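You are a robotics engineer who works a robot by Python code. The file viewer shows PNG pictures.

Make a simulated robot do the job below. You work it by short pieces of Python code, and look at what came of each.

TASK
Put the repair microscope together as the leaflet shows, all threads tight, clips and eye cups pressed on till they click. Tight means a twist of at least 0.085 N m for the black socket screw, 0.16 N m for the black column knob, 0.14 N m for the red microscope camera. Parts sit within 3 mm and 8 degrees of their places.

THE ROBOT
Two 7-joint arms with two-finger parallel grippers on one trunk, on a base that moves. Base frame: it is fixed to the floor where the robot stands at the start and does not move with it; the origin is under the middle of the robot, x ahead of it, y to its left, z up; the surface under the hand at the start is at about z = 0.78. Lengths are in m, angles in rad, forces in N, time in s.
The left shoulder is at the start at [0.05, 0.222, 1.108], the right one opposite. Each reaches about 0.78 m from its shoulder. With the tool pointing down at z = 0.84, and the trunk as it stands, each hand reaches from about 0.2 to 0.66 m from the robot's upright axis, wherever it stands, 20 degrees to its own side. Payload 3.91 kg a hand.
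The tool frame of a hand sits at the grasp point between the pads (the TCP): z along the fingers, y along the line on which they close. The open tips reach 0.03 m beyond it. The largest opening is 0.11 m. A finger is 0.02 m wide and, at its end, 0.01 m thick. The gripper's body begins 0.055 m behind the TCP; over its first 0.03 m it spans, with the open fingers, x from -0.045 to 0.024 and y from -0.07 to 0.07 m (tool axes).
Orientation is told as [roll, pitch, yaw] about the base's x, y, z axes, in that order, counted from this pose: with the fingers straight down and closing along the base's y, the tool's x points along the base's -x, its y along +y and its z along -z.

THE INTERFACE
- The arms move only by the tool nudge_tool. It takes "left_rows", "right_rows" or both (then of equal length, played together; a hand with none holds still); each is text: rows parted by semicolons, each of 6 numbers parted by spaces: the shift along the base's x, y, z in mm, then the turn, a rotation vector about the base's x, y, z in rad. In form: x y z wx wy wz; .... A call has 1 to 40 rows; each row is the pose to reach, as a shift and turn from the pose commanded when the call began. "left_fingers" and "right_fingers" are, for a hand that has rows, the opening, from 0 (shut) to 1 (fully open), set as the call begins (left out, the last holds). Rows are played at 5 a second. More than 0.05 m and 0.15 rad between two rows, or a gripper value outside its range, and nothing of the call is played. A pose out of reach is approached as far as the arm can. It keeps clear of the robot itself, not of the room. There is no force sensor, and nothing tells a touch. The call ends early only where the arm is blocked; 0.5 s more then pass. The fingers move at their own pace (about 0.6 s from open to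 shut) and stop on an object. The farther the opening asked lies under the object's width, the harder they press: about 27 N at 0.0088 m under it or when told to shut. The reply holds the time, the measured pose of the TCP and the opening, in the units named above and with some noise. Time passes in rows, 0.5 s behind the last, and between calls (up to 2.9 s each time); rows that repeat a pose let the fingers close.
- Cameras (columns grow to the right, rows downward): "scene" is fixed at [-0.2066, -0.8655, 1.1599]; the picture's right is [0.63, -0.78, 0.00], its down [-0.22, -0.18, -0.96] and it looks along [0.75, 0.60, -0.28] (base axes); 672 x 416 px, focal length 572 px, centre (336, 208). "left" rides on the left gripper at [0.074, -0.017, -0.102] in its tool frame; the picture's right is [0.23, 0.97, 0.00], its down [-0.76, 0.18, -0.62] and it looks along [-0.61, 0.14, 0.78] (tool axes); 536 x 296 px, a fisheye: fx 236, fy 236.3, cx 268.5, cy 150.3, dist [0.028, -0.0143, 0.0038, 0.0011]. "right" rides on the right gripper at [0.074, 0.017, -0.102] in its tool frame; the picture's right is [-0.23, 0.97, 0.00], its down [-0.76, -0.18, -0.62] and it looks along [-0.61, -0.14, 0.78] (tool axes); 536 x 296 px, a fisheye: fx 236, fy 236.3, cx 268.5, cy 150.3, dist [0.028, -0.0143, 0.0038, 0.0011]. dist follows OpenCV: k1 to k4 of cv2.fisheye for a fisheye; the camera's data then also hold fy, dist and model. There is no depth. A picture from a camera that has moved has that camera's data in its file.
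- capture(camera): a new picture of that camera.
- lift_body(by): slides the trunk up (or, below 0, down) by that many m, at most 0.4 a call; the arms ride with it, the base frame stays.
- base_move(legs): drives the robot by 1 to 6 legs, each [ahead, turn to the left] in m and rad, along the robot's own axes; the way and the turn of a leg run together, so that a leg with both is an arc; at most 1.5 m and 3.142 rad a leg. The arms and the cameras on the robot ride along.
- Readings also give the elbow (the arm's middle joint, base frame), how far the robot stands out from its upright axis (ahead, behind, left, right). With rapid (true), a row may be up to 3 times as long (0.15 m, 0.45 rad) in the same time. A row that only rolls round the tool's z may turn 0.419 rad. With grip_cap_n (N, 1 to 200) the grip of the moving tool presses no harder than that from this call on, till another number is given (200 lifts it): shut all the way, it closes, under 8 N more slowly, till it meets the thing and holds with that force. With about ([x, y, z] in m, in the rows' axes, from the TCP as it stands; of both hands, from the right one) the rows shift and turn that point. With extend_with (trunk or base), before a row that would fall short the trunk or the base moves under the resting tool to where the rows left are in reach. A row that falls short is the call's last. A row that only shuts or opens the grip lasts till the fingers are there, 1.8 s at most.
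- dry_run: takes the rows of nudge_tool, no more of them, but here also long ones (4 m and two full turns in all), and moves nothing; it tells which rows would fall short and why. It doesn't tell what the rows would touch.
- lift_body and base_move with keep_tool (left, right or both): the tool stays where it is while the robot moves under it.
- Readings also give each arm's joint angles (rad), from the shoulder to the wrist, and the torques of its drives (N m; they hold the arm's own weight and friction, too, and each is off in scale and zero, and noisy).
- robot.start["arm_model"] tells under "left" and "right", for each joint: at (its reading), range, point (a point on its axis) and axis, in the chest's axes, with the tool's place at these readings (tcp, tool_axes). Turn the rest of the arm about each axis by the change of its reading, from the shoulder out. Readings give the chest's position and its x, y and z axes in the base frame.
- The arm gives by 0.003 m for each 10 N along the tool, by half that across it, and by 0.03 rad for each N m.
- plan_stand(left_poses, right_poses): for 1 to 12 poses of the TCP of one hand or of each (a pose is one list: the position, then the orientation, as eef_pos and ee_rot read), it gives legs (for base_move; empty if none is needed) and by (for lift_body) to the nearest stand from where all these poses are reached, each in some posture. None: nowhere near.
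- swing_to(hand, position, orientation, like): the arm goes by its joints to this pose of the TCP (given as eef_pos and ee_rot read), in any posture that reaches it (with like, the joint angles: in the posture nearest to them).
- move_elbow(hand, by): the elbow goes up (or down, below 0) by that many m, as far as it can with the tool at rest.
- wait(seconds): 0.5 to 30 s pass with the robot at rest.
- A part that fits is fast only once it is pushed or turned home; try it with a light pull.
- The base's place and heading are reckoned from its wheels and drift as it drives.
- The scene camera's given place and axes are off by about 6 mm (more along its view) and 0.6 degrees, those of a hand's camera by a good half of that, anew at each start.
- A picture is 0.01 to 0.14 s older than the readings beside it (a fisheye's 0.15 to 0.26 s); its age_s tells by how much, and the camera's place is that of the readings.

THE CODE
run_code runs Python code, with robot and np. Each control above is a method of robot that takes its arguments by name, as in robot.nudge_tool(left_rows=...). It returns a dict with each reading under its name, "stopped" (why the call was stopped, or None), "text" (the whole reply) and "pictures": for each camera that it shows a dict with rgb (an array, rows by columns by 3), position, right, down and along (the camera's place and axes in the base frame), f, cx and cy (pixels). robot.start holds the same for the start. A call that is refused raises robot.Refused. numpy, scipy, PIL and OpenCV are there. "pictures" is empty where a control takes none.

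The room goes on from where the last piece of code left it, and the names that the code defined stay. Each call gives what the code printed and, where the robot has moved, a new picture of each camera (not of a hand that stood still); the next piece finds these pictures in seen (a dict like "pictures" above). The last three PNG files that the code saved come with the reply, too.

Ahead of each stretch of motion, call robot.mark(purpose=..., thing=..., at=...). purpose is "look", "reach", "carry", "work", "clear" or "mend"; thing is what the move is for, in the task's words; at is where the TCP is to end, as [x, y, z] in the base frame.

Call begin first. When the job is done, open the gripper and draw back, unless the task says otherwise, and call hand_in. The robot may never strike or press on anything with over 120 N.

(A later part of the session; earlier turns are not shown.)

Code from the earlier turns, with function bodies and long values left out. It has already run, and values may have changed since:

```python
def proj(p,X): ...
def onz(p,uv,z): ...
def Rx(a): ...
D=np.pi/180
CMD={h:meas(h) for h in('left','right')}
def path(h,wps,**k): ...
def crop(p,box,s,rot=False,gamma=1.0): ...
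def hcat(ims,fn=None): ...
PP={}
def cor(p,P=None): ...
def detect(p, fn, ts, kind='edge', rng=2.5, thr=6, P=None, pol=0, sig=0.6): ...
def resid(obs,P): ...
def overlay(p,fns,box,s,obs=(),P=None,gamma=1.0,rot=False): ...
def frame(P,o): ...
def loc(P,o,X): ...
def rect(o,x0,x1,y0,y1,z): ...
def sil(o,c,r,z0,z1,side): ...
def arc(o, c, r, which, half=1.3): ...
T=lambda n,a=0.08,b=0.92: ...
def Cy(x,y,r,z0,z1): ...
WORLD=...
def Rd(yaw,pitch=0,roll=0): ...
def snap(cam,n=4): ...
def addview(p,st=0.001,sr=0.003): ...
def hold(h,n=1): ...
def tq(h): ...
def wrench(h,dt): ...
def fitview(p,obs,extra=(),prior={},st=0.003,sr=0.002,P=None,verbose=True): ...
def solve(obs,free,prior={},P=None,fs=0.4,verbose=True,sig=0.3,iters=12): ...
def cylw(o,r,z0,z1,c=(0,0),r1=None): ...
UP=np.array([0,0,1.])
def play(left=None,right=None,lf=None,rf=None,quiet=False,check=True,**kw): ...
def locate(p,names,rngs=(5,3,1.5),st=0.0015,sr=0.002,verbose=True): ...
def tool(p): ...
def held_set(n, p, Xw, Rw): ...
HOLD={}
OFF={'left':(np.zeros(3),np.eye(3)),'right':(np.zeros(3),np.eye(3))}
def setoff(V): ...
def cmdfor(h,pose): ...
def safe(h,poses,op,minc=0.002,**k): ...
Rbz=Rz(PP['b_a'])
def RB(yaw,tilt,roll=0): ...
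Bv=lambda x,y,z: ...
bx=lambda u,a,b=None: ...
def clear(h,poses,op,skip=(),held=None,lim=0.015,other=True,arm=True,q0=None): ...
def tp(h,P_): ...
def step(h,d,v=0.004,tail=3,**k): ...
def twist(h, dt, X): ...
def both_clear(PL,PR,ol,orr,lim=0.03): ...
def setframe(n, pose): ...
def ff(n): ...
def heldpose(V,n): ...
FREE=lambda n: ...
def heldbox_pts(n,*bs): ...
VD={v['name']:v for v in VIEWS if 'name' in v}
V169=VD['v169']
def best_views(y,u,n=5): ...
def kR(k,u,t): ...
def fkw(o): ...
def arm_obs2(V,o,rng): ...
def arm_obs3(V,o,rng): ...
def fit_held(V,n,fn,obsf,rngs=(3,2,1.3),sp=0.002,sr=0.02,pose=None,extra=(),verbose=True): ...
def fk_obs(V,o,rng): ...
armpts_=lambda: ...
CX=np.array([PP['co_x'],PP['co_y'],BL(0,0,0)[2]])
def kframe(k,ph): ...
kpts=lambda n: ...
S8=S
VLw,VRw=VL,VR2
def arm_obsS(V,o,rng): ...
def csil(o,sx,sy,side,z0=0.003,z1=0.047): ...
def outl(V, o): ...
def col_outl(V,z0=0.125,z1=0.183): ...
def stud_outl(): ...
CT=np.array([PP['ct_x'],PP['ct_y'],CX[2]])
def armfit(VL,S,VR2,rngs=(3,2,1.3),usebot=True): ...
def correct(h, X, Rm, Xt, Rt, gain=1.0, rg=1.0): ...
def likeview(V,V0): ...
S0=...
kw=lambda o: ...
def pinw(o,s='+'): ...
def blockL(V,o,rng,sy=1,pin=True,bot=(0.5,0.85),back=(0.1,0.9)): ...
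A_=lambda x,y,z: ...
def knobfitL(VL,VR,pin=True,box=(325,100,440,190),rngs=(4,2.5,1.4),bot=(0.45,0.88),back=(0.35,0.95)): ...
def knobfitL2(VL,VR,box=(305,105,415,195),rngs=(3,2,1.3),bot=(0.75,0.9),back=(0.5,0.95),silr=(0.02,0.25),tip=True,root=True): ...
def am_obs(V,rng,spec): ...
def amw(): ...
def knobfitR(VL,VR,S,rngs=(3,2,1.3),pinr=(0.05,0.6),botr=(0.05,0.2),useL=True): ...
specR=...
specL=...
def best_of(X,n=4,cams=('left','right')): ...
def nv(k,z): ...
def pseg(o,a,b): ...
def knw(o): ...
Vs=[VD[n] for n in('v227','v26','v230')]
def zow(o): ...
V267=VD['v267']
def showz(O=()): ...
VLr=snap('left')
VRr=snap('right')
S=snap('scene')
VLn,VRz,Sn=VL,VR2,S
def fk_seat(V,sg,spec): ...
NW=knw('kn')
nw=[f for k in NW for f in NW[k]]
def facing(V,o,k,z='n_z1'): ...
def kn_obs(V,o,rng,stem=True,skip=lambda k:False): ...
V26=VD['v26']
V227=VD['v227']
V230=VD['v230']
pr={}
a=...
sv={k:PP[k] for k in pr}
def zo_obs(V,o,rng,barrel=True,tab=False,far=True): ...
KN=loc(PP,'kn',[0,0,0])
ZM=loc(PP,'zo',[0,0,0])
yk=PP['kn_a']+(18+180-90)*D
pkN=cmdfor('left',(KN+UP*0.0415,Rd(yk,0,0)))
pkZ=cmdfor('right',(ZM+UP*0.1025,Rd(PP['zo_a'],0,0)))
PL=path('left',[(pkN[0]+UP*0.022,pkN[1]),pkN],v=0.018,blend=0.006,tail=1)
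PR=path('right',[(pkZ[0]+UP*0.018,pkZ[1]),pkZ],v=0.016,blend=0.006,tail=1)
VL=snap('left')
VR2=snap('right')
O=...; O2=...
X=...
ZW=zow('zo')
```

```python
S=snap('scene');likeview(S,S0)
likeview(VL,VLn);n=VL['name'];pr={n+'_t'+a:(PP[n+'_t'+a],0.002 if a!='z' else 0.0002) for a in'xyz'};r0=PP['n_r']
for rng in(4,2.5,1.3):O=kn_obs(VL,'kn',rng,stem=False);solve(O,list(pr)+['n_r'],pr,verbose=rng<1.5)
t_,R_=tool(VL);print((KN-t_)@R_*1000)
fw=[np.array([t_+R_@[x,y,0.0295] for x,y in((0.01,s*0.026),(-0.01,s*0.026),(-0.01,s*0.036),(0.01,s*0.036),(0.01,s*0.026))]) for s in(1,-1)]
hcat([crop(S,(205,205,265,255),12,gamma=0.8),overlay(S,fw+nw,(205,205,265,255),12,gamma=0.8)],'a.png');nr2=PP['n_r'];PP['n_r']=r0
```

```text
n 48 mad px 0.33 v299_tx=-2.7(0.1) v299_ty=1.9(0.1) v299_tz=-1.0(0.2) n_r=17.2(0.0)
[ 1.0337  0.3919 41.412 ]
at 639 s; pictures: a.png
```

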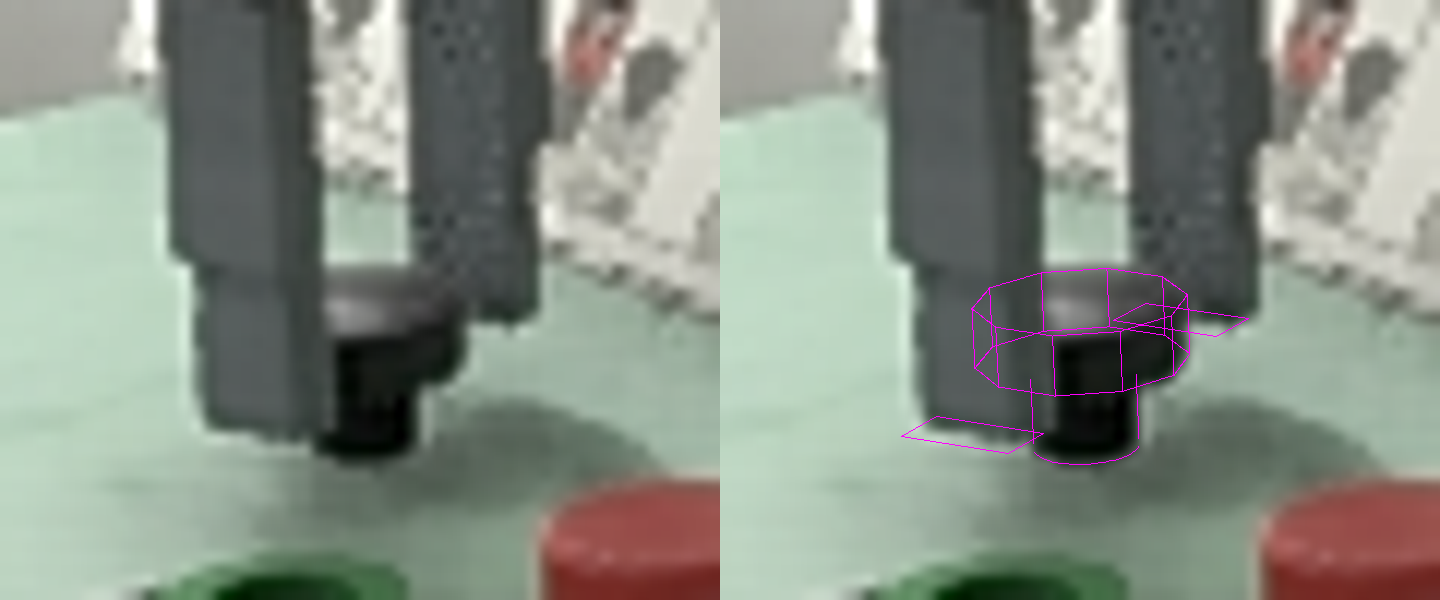

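```python
PP['n_r']=0.0174
(pl,Rl),(pr_,Rr)=CMD['left'],CMD['right']
play(left=[(pl+Rl@[0,0.0004,0.0008],Rl)]*2,right=[(pr_+Rr@[-0.0005,0.001,0.001],Rr)]*2,lf=0,rf=0,grip_cap_n=200)
VLb=snap('left');VRb=snap('right');Sb=snap('scene');likeview(Sb,S0);likeview(VLb,VLn);likeview(VRb,VR2)
O=fit_held(VLb,'knob','nh',lambda V,o,r:kn_obs(V,o,r,stem=False),rngs=(4,2.5,1.3),sp=0.002,sr=0.004,pose=frame(PP,'kn'))
O2=fit_held(VRb,'zoom','zh',lambda V,o,r:zo_obs(V,o,r,barrel=False)[:3]+[detect(V,arc(o,(0,0,0),'z_r0','near',0.7),T(8),'edge',r,2)],rngs=(4,2.5,1.3),sp=0.002,sr=0.004,pose=frame(PP,'zo'))
NH=knw(ff('nh'));ZH=zow(ff('zh'));hcat([overlay(VLb,[f for k in NH for f in NH[k]],(205,60,325,180),6,O,gamma=0.7),overlay(VRb,[f for k in ZH for f in ZH[k]],(190,30,350,190),4.5,O2,gamma=0.7)],'a.png')
print(np.round(HOLD['knob'][1],3),np.round(HOLD['zoom'][1],3))
```

```text
left pos [ 0.5    -0.0604  0.8221] rpy(deg) [ -0.2   0.2 105.3] open 0.0346 err mm [-0.6  1.5  1.3] deg [-0.09  0.31  0.26] q [ 1.48  0.86 -2.16  2.   -1.96  1.01  0.09]
right pos [ 0.4853 -0.5018  0.882 ] rpy(deg) [-0.7  0.3  0.1] open 0.0297 err mm [-0.5 -0.7 -0.8] deg [-0.23  0.27  0.  ] q [ 0.92  0.96 -1.24  1.99  1.15 -1.53  0.87]
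v302 left exact [ 0.5004 -0.0603  0.8212] rpy [ -0.25   0.12 105.33] err mm [-0.19  1.55  0.33] deg [-0.01  0.25  0.28] open 0.0346
v303 right exact [ 0.4834 -0.5003  0.8819] rpy [-0.73  0.23 -0.02] err mm [-2.46  0.78 -0.83] deg [-0.28  0.21 -0.08] open 0.0297
n 46 mad px 0.40 nh_x=500.5(0.1) nh_y=-63.1(0.2) nh_z=782.6(0.3) nh_u=4.7(3.6) nh_v=-1.3(3.6) nh_w=0.6(3.9)
knob in tool mm [ 2.54 -0.63 37.78]
n 35 mad px 0.38 zh_x=483.7(0.2) zh_y=-501.4(0.2) zh_z=780.8(0.4) zh_u=-1.0(2.6) zh_v=5.4(2.1) zh_w=1.3(3.8)
zoom in tool mm [ -0.55   0.81 102.31]
[[ 0.309 -0.951  0.004]
 [-0.951 -0.309 -0.001]
 [ 0.003 -0.004 -1.   ]] [[-1.     0.006 -0.002]
 [ 0.006  1.    -0.011]
 [ 0.002 -0.011 -1.   ]]
at 640 s; pictures: scene, right, left, a.png
```

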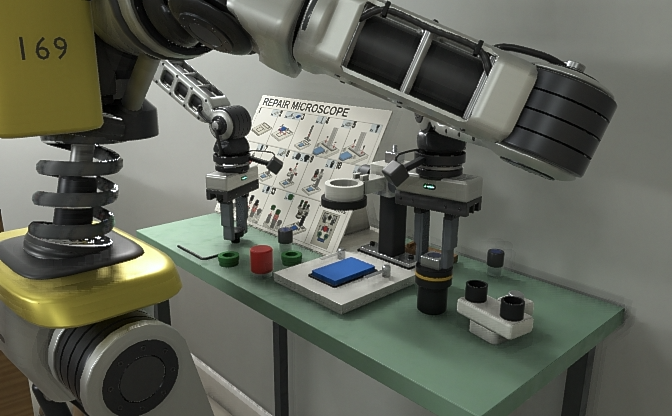

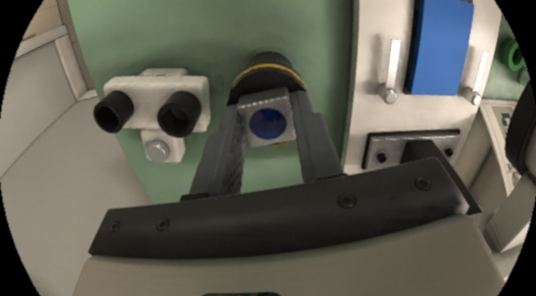

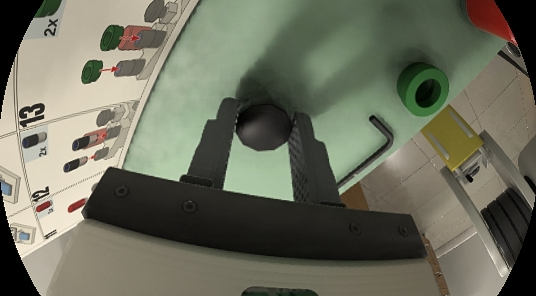

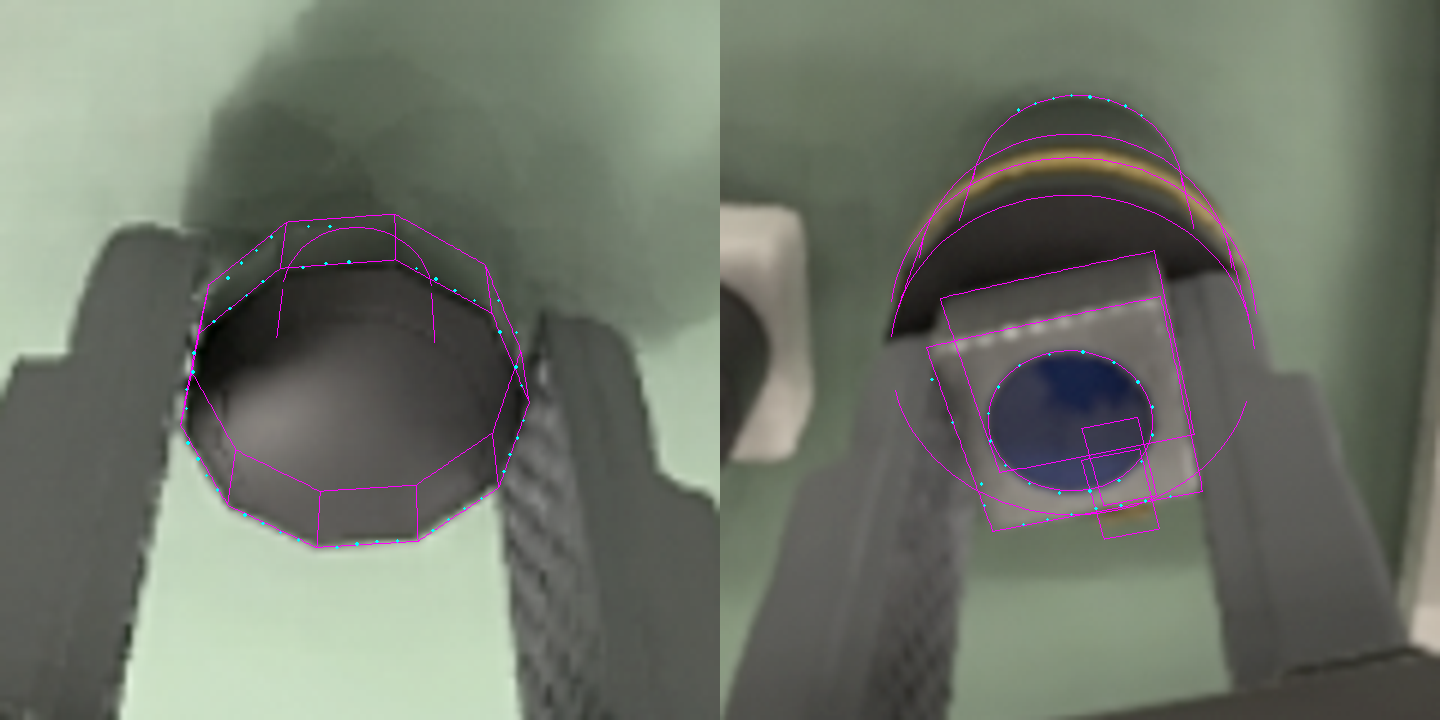

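```python
HOLD['knob']=(np.array([0.0001,-0.0001,0.042]),HOLD['knob'][1]);WORLD.pop('knob',None);WORLD['column'][2]=Cy(*CX[:2],0.0035,CX[2]+0.1855,CX[2]+0.198)
OFF['left']=(np.array([-0.001,0.0008,0.0]),np.eye(3))
ST=CX+Bv(0.6,-0.2,0)
Y0=272;topN=cmdfor('left',(ST+UP*(0.2035+0.042),RB(Y0,0)))
p0,R_=CMD['left'];y0=114
PL=path('left',[(p0+UP*0.05,R_),(p0+Bv(15,-45,165),RB(y0+35,0)),(topN[0]+Bv(-35,85,15),RB(y0+100,0)),(topN[0]+Bv(0,8,12),RB(Y0-8,0)),topN],v=0.035,w=0.14,blend=0.025,tail=2)
npts=heldbox_pts('knob',(-0.016,0.016,-0.016,0.016,0.014,0.028),(-0.008,0.008,-0.008,0.008,0,0.014))
safe('left',tp('left',PL),0.0346,held=npts,lim=0.03,skip=('table',));both_clear(PL,hold('right'),0.035,0.03)
sw=[(topN[0]-UP*0.017,RB(y,0)) for y in range(Y0,-56,-12)];q_=clear('left',PL[::3]+sw,0.042,lim=0.03,skip=('table',));both_clear(PL[::3]+sw,hold('right'),0.042,0.03)
```

```text
left 26 rows; near: held-column 5.5@23, finger-column 22.4@23 | ik err 0.0000 margin 0.26 q_end [ 1.84 -0.09 -1.87  1.15 -1.19  1.4   2.74]
two arms: hands 79@23, Lhand-Rarm 80@25, Rhand-Larm 137@23, arms 144@23
left 37 rows; near: finger-column 13.2@13, cam-otherhand 13.3@28 | ik err 0.0000 margin 0.12 q_end [ 1.67 -0.07 -1.67  1.15 -1.44  1.52 -2.88]
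two arms: hands 29@28, Lhand-Rarm 36@28, Rhand-Larm 126@26, arms 133@26
at 640 s; pictures: none, as the robot has not moved
```

```python
robot.mark(purpose='carry',thing='black column knob',at=list(map(float,topN[0])))
play(left=PL)
VL=snap('left');S=snap('scene');likeview(S,S0)
crop(VL,(0,0,536,296),2.4).save('a.png');crop(S,(350,95,440,185),10,gamma=0.8).save('b.png')
```

```text
left pos [ 0.5874 -0.362   1.0456] rpy(deg) [  0.2   0.  -96.3] open 0.0346 err mm [-1.5  1.5  2.6] deg [-0.02 -0.17  0.14] q [ 1.84 -0.09 -1.87  1.16 -1.2   1.4   2.74]
v305 left exact [ 0.5895 -0.3609  1.043 ] rpy [  0.14  -0.01 -96.37] err mm [ 0.6   2.6  -0.05] deg [-0.02 -0.14  0.08] open 0.0346
at 646 s; pictures: scene, left, a.png, b.png
```

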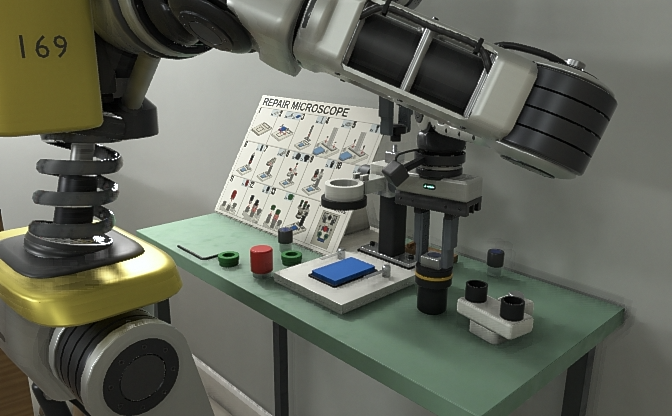

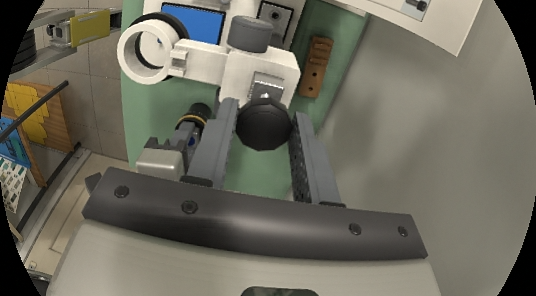

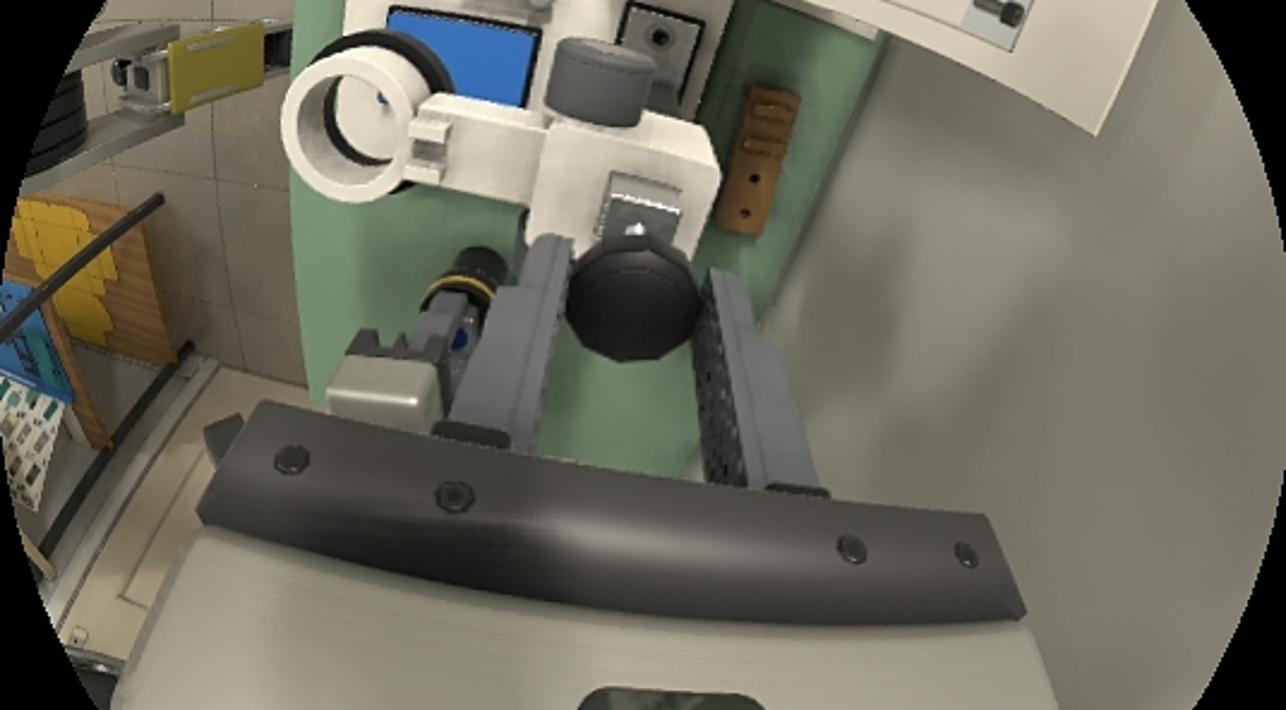

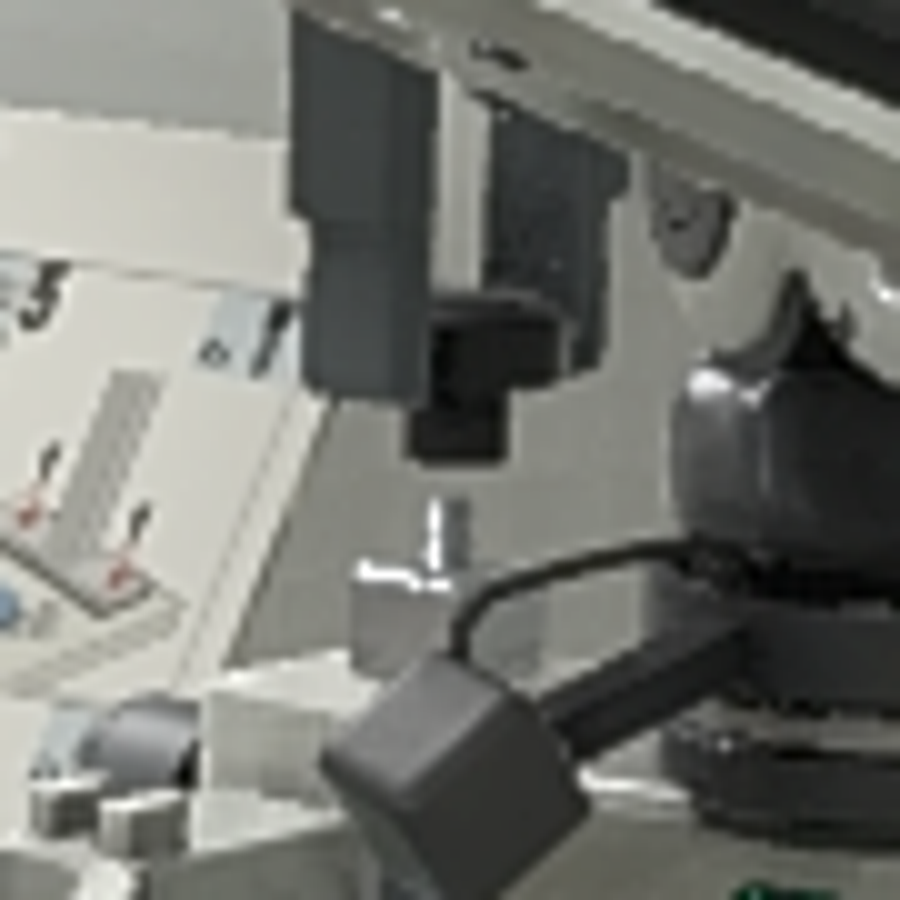

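```python
PP.update(ct_w=0.0118,co_sr=0.0033);VLc=VL
def colL(V,rng): 
    w=rect('ct','-ct_w','ct_w','-ct_w','ct_w',0.1855);return [detect(V,w[2],T(8,0.15,0.85),'edge',rng,3),detect(V,w[1],T(4,0.65,0.9),'edge',rng,3),detect(V,w[3],T(4,0.1,0.35),'edge',rng,3)]
specT=[('top',(2,0.05,0.35)),('top',(1,0.3,0.9)),('top',(3,0.1,0.7)),('ring',()),('neck',(0,0.05,0.7)),('neck',(3,0.2,0.8))]
def nfit(VL,S,rngs=(3,2,1.3),own=True):
    OL=locate(VL,['base','mat','holder'],verbose=False)
    for o_ in OL:o_['w']=0.4
    for rng in rngs:O1=am_obs(VL,rng,specT);fitview(VL,O1+OL,st=0.002,sr=0.003,verbose=False)
    print([round(float(np.median(r)),2) if len(r) else None for r in resid(O1,PP)])
    setframe('nh',heldpose(VL,'knob'));o=ff('nh');t_,R_=o(PP);print('own hold',np.round((t_-CT)@Rbz*1000,2))
    pr={k:(PP[k],0.0015 if k[-1] in'xyz' else 0.003) for k in FREE('nh')};NH=knw(o)
    for rng in rngs:
        O=[a for k in range(10) if facing(VL,o,k)<-0.1 or facing(VL,o,k)>0.25 for a in[detect(VL,NH['top'][k] if facing(VL,o,k)<0 else NH['bot'][k],T(4,0.2,0.8),'edge',rng,3)]]
        OS=[detect(S,sil(o,(0,0,0),'n_rs',0.002,0.008,s),T(5),'edge',min(rng,2),3) for s in(1,-1)]+[detect(S,arc(o,(0,0,0),'n_rs','near',0.9),T(6),'edge',min(rng,2),3)]
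        solve(O+OS,FREE('nh'),pr,verbose=False)
    t_,R_=o(PP);print('both',np.round((t_-CT)@Rbz*1000,2),np.round(R_[:,2]@Rbz/D,2)[:2],[round(float(np.median(r)),2) if len(r) else None for r in resid(OS,PP)])
    cw=rect('ct','-ct_w','ct_w','-ct_w','ct_w',0.1855)+cylw('ct','co_sr',0.1855,0.198);nh=[f for k in NH for f in NH[k]]
    hcat([overlay(VL,amw()[:8]+cw+nh,(215,35,315,160),7,O+O1,gamma=0.7),overlay(S,cw+nh,(375,120,415,165),19,OS,gamma=0.8)],'a.png');return t_,R_
tN,RN=nfit(VL,S)
```

```text
[-0.17, -0.05, -0.21, 0.05, 0.67, -0.1]
own hold [ -0.62   0.41 203.22]
both [ -0.88   0.22 204.25] [-0.21  0.55] [0.72, 0.7, -0.12]
at 646 s; pictures: a.png
```

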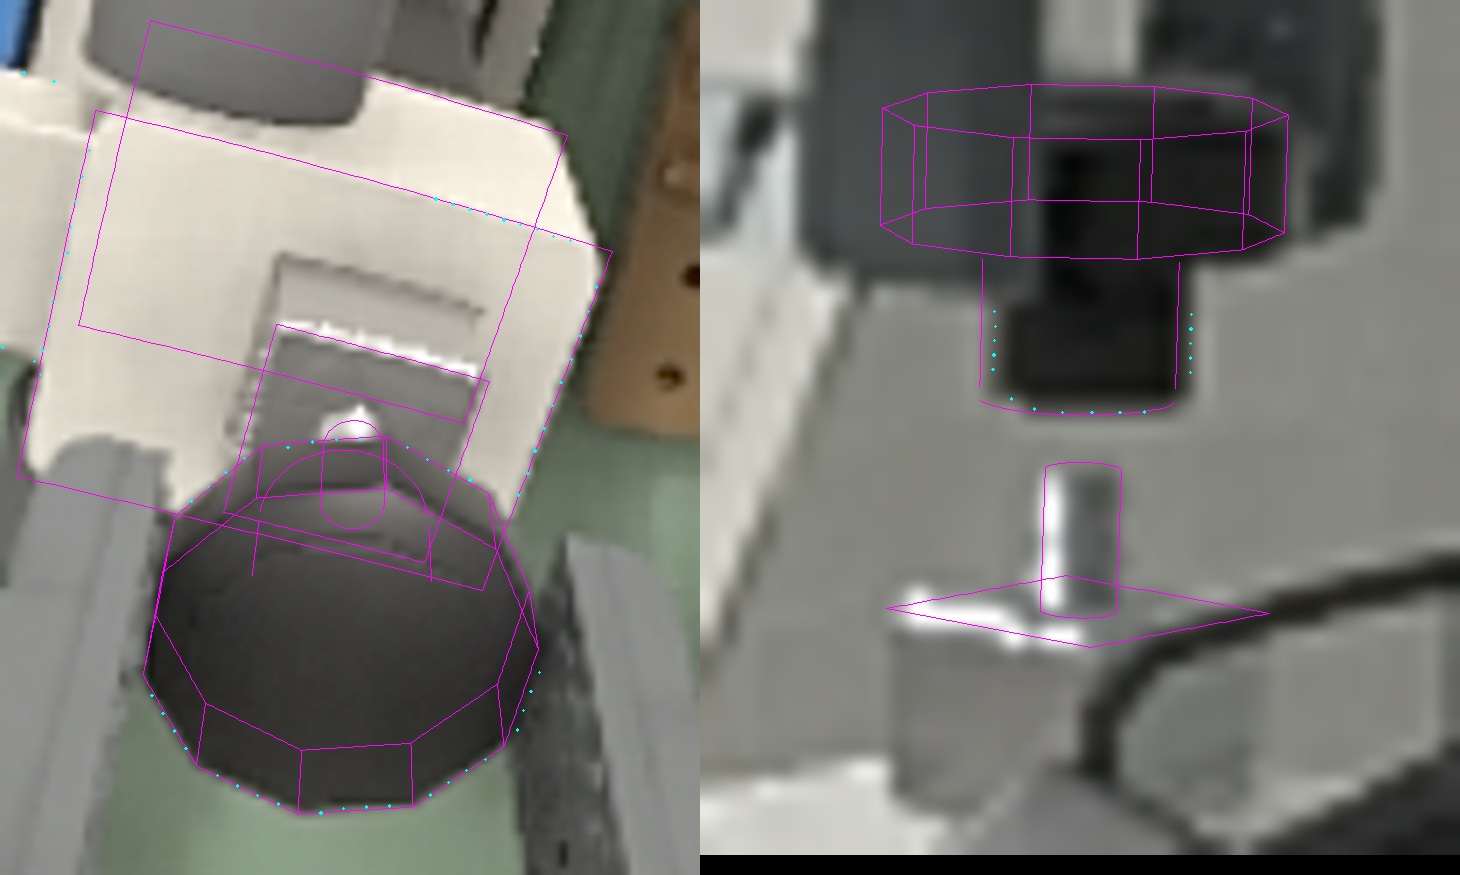

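```python
held_set('knob',VL,tN+Bv(0.8,-0.3,0),RN);print(HOLD['knob'][0]*1000)
bl0=tq('left');robot.mark(purpose='carry',thing='black column knob',at=list(map(float,CMD['left'][0]-UP*0.009)))
step('left',(0,0,-9.5),v=0.0025,tail=2)
VL=snap('left');S=snap('scene');likeview(S,S0);print(wrench('left',tq('left')-bl0)@Rbz);likeview(VL,VLc)
def stem_z(S,o,z0,r='n_rs'):
    # height and sideways place of a dark stem's bottom edge in the scene picture
    pass
tN,RN=nfit(VL,S)
```

```text
[-0.4187  0.4159 40.9776]
left pos [ 0.5878 -0.3628  1.0379] rpy(deg) [  0.3  -0.1 -96.3] open 0.0346 err mm [-1.1  0.7  4.4] deg [-0.15 -0.27  0.14] q [ 1.83 -0.09 -1.87  1.16 -1.2   1.38  2.74]
v307 left exact [ 0.5894 -0.3614  1.0381] rpy [  0.31  -0.13 -96.37] err mm [0.48 2.14 4.56] deg [-0.17 -0.29  0.08] open 0.0346
[-0.1765  1.187   6.4   ]
[-0.18, -0.09, -0.14, 0.11, 0.69, -0.12]
own hold [ -0.05  -0.51 198.36]
both [ -0.77  -0.61 197.97] [-0.44  0.62] [0.48, 0.5, -0.46]
at 647 s; pictures: scene, left, a.png
```

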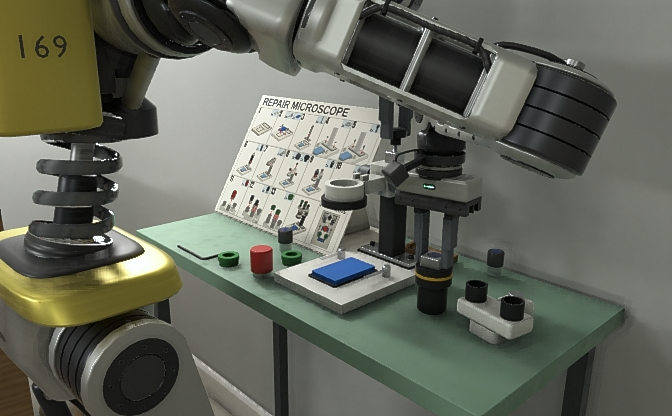

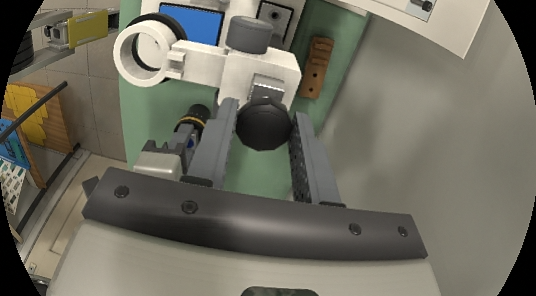

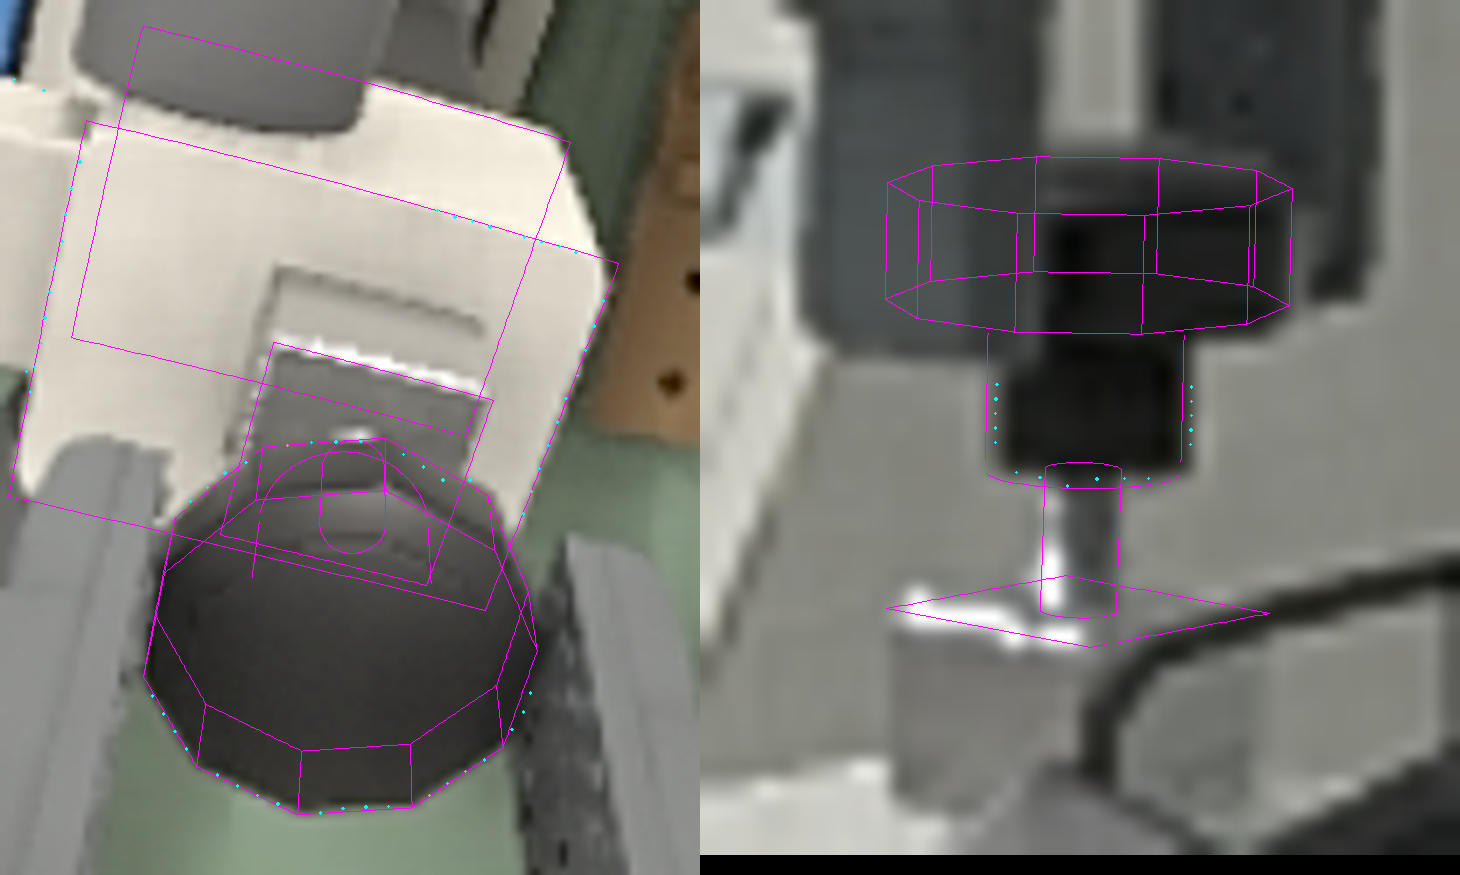

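```python
p0,R_=CMD['left'];p1=p0+Bv(0.1,0.8,2.4);YAW=[Y0]
robot.mark(purpose='work',thing='black column knob',at=list(map(float,p1)))
def roll_rows(p_a,p_b,ya,yb,w=8.4,ease=True):
    n=int(np.ceil(abs(yb-ya)/w+(1.0 if ease else 0)));wt=np.ones(n)
    if ease and n>2:wt[0]=0.55;wt[-1]=0.45
    s=np.cumsum(wt)/wt.sum();return [(p_a+(p_b-p_a)*a,RB(ya+(yb-ya)*a,0)) for a in s]
P_=[(p1,R_)]+roll_rows(p1,p1-UP*0.0003,Y0,Y0-108);play(left=P_+[P_[-1]]);YAW[0]=Y0-108
VL=snap('left');S=snap('scene');likeview(S,S0);print(twist('left',tq('left')-bl0,CT+UP*0.2))
def stemfit(S,z,r='n_rs',fn='b.png',X=None,zr=(0.002,0.007)):
    X=CT if X is None else X;d=X-cor(S)['position'];d[2]=0;d/=np.linalg.norm(d);rt=np.cross(d,UP);PP.update(sf_l=0.0005,sf_z=z)
    o=lambda P:(X+rt*P['sf_l']+UP*P['sf_z'],np.eye(3))
    for rng in(3,2,1.2):
        O=[detect(S,sil(o,(0,0,0),r,*zr,s),T(4),'edge',min(rng,2),3) for s in(1,-1)]+[detect(S,arc(o,(0,0,0),r,'near',1.2),T(10),'edge',rng,3)];solve(O,['sf_l','sf_z'],verbose=False,fs=1.)
    print('stem: sideways %.2f height %.2f'%(PP['sf_l']*1e3,PP['sf_z']*1e3));return O,o
O,o=stemfit(S,0.1975);cw=rect('ct','-ct_w','ct_w','-ct_w','ct_w',0.1855)+cylw('ct','co_sr',0.1855,0.198)
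hcat([crop(VL,(200,30,330,160),5.5,gamma=0.7),overlay(S,cw+cylw(o,'n_rs',0,0.01),(375,120,415,165),16,O,gamma=0.8)],'a.png')
```

```text
left pos [ 0.5878 -0.361   1.0396] rpy(deg) [  0.5   0.2 155.7] open 0.0346 err mm [-1.3  1.7  4. ] deg [-0.49  0.03  0.19] q [ 1.74 -0.06 -1.74  1.17 -1.34  1.47  0.89]
v309 left exact [ 0.5896 -0.3609  1.0384] rpy [  0.29   0.17 155.63] err mm [0.51 1.78 2.77] deg [-0.34 -0.03  0.09] open 0.0346
(array([-0.9, -0.6, -3.1]), np.float64(-0.018))
stem: sideways -2.38 height 198.55
at 651 s; pictures: scene, left, a.png
```

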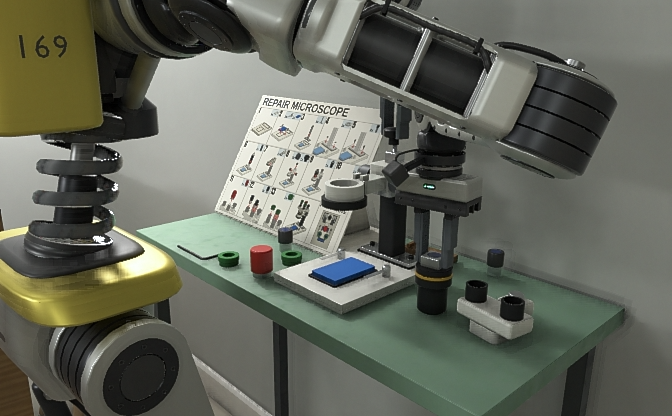

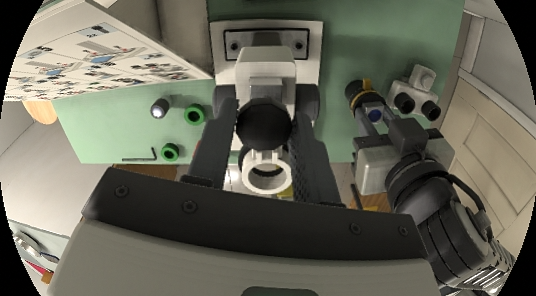

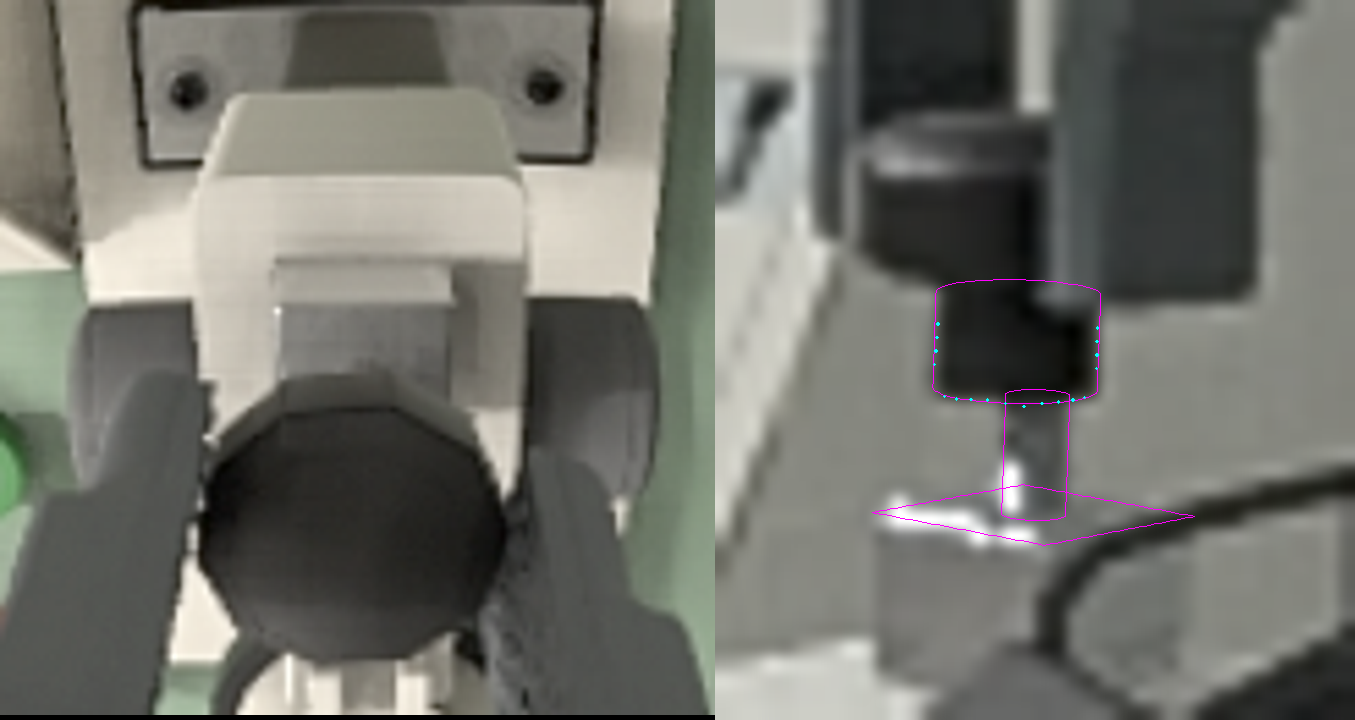

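```python
VLd,Sd=VL,S
def topfit(V,spec,lms=('base',),rngs=(3,2,1.3)):
    OL=locate(V,list(lms),verbose=False)
    for o_ in OL:o_['w']=0.4
    for rng in rngs:O1=am_obs(V,rng,spec);fitview(V,O1+OL,st=0.002,sr=0.003,verbose=rng<1.5)
    print([round(float(np.median(r)),2) if len(r) else None for r in resid(O1,PP)]);return O1
O1=topfit(VL,[('top',(1,0.15,0.85)),('top',(0,0.55,0.9)),('top',(2,0.1,0.45)),('bot',(1,0.15,0.85))],('base','cup1','cup2'))
def kn_own(V,o,rng): NH=knw(o);return [a for k in range(10) if facing(V,o,k)<-0.1 or facing(V,o,k)>0.2 for a in([detect(V,NH['top'][k],T(4,0.2,0.8),'edge',rng,3)]+([detect(V,NH['bot'][k],T(4,0.2,0.8),'edge',rng,3)] if facing(V,o,k)>0 else []))]
PP['n_r']=0.0177
setframe('nh',heldpose(VL,'knob'));o=ff('nh');PP['nh_z']=CT[2]+0.1984;pr={k:(PP[k],0.003 if k[-1] in'xy' else (0.0001 if k[-1]=='z' else 0.002)) for k in FREE('nh')};pr['nh_w']=(0,0.05)
for rng in(3,2,1.3):O=kn_own(VL,o,rng);solve(O,FREE('nh')+['n_r'],pr,verbose=rng<1.5)
t_,R_=o(PP);d=(t_-CT)@Rbz*1000;print('own',d,'scene-right',d[:2]@[0.66,-0.75]);tt,RR=tool(VL);print('in tool',(t_-tt)@RR*1000,'tool axis at stem - stud',(tt+RR[:,2]*0.041-CT)@Rbz*1000)
NH=knw(o);overlay(VL,amw()[:8]+cw+[f for k in NH for f in NH[k]],(205,35,325,160),8,O+O1,gamma=0.7).save('a.png')
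```

```text
n 146 mad px 0.53 v309_tx=-1.8(0.3) v309_rx=-0.5(1.0) v309_ty=1.4(0.2) v309_ry=7.4(1.0) v309_tz=-1.7(0.4) v309_rz=14.5(1.9)
[-0.28, 0.03, 0.36, 0.2]
n 40 mad px 0.39 nh_x=586.8(0.1) nh_y=-360.8(0.1) nh_z=995.9(0.1) nh_u=0.8(2.0) nh_v=-0.2(2.0) nh_w=11.7(15.9) n_r=17.9(0.0)
own [ -1.9403   2.0926 198.3932] scene-right -2.8500483591530092
in tool [ 0.1746 -0.3021 41.3583] tool axis at stem - stud [ -2.1855   1.8489 198.7548]
at 651 s; pictures: a.png
```

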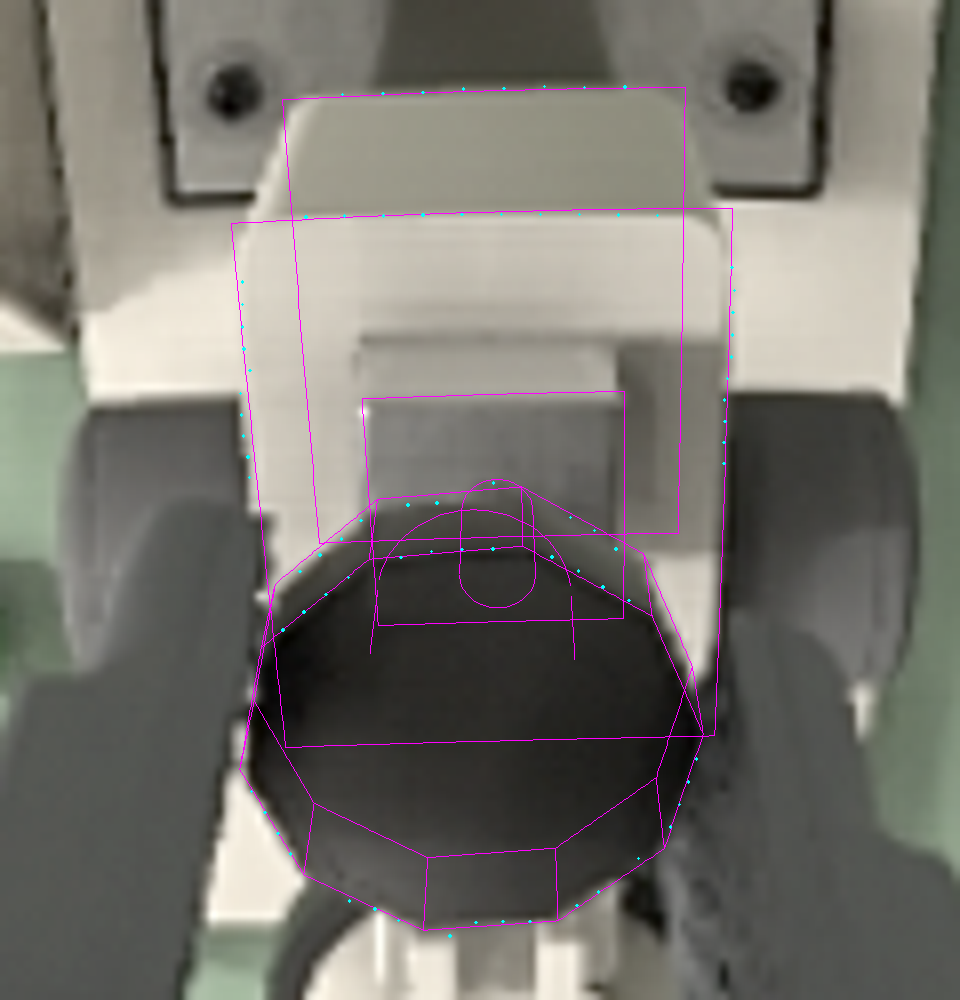

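```python
robot.mark(purpose='carry',thing='black column knob',at=list(map(float,CMD['left'][0]+Bv(1.6,-1.75,3.5))))
p0,R_=CMD['left'];play(left=[(p0+Bv(0.4,-0.4,3.0),R_),(p0+Bv(1.6,-1.75,3.6),R_)]+[(p0+Bv(1.6,-1.75,3.6),R_)]*2)
def nmeas(spec,lms,z=None):
    global VL,S
    VL=snap('left');S=snap('scene');likeview(S,S0);OS,os_=stemfit(S,z or 0.199);O1=topfit(VL,spec,lms)
    setframe('nh',heldpose(VL,'knob'));o=ff('nh');PP['nh_z']=CT[2]+PP['sf_z'];pr={k:(PP[k],0.003 if k[-1] in'xy' else (0.0001 if k[-1]=='z' else 0.002)) for k in FREE('nh')};pr['nh_w']=(0,0.05)
    for rng in(3,2,1.3):O=kn_own(VL,o,rng);solve(O,FREE('nh'),pr,verbose=False)
    t_,R_=o(PP);d=(t_-CT)@Rbz*1000;tt,RR=tool(VL);ly=RR[:,1]@Rbz;print('own',d,'scene-right %.2f own-lateral %.2f'%(d[:2]@[0.66,-0.75],d[:2]@ly[:2]),'in tool',(t_-tt)@RR*1000)
    print('two laterals',np.linalg.solve(np.array([[0.66,-0.75],ly[:2]]),[PP['sf_l']*1e3,d[:2]@ly[:2]]))
    NH=knw(o);hcat([overlay(VL,amw()[:8]+cw+[f for k in NH for f in NH[k]],(205,35,325,160),6,O+O1,gamma=0.7),overlay(S,cw+cylw(os_,'n_rs',0,0.01),(375,120,415,165),16,OS,gamma=0.8)],'a.png')
specB=[('top',(1,0.15,0.85)),('top',(0,0.55,0.9)),('top',(2,0.1,0.45)),('bot',(1,0.15,0.85))];PP['n_r']=0.0178
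nmeas(specB,('base','cup1','cup2'))
```

```text
left pos [ 0.59   -0.3621  1.0412] rpy(deg) [  0.4   0.  155.7] open 0.0346 err mm [-0.4  2.6  2. ] deg [-0.37  0.17  0.19] q [ 1.74 -0.07 -1.74  1.15 -1.34  1.48  0.88]
v311 left exact [ 0.5896 -0.3621  1.0405] rpy [  0.25   0.08 155.6 ] err mm [-0.82  2.63  1.27] deg [-0.26  0.03  0.05] open 0.0346
stem: sideways 0.01 height 201.36
n 169 mad px 0.25 v311_tx=-1.1(0.2) v311_rx=0.4(1.0) v311_ty=-0.8(0.2) v311_ry=7.0(0.9) v311_tz=-2.4(0.4) v311_rz=3.2(1.3)
[-0.14, -0.07, -0.12, 0.19]
own [  0.2547  -0.1224 201.3298] scene-right 0.26 own-lateral 0.05 in tool [ 1.1722 -0.3992 39.8303]
two laterals [-0.0297 -0.0421]
at 652 s; pictures: scene, a.png
```

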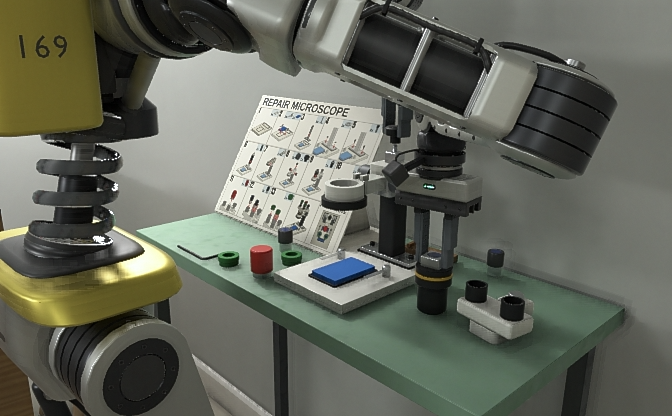

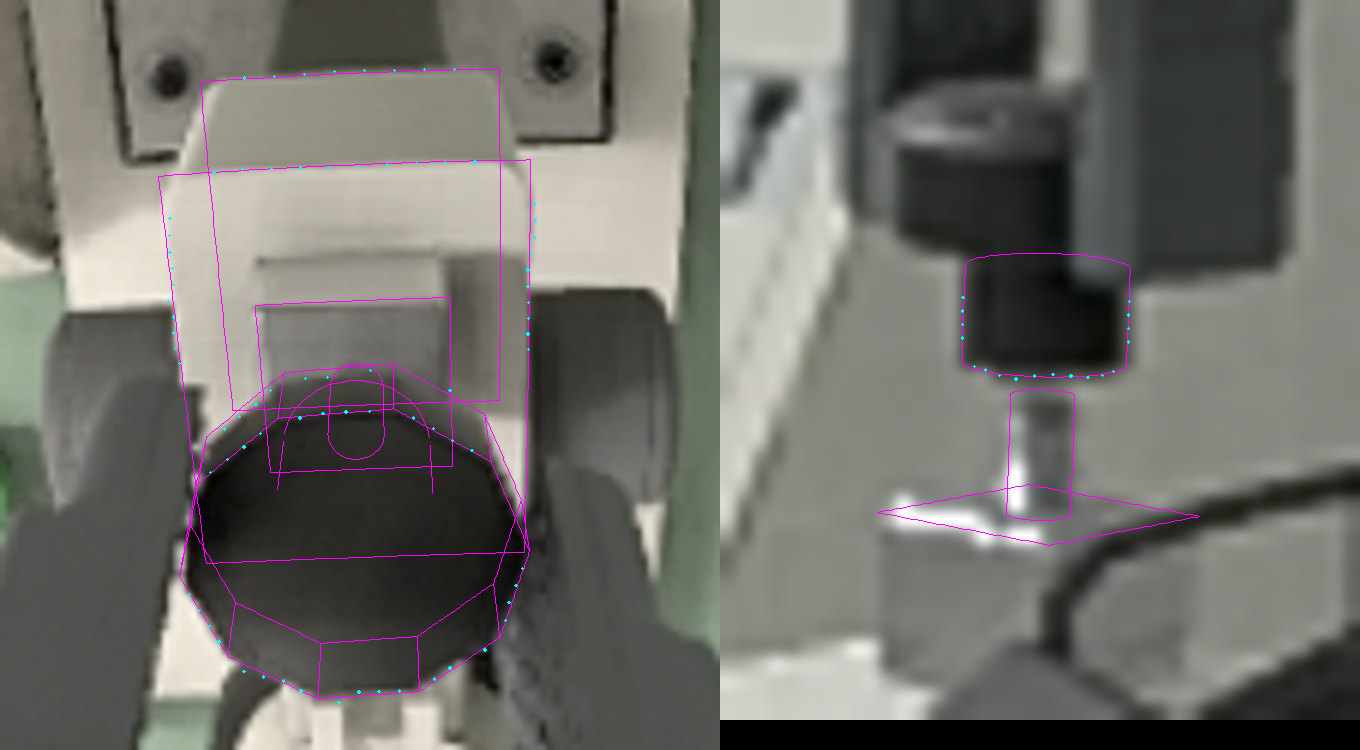

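```python
bl0=tq('left');robot.mark(purpose='carry',thing='black column knob',at=list(map(float,CMD['left'][0]-UP*0.007)))
step('left',(0,0,-6.5),v=0.002,tail=2);print(wrench('left',tq('left')-bl0)@Rbz)
nmeas(specB,('base','cup1','cup2'),z=0.197)
```

```text
left pos [ 0.5897 -0.3624  1.034 ] rpy(deg) [  0.3   0.1 155.8] open 0.0346 err mm [-0.7  2.3  1.3] deg [-0.28  0.07  0.24] q [ 1.73 -0.07 -1.74  1.15 -1.35  1.47  0.88]
[0.0989 0.0147 0.5   ]
v313 left exact [ 0.5911 -0.3624  1.0344] rpy [  0.25   0.04 155.77] err mm [0.67 2.33 1.72] deg [-0.25  0.07  0.22] open 0.0346
stem: sideways 0.40 height 194.20
n 169 mad px 0.28 v313_tx=-2.4(0.2) v313_rx=-1.0(0.9) v313_ty=-0.6(0.2) v313_ry=5.4(0.9) v313_tz=-2.2(0.4) v313_rz=1.1(1.3)
[-0.08, 0.02, -0.06, 0.17]
own [  0.144   -0.1104 194.2142] scene-right 0.18 own-lateral 0.07 in tool [ 0.5548 -0.3423 40.863 ]
two laterals [ 0.3999 -0.1824]
at 653 s; pictures: scene, left, a.png
```

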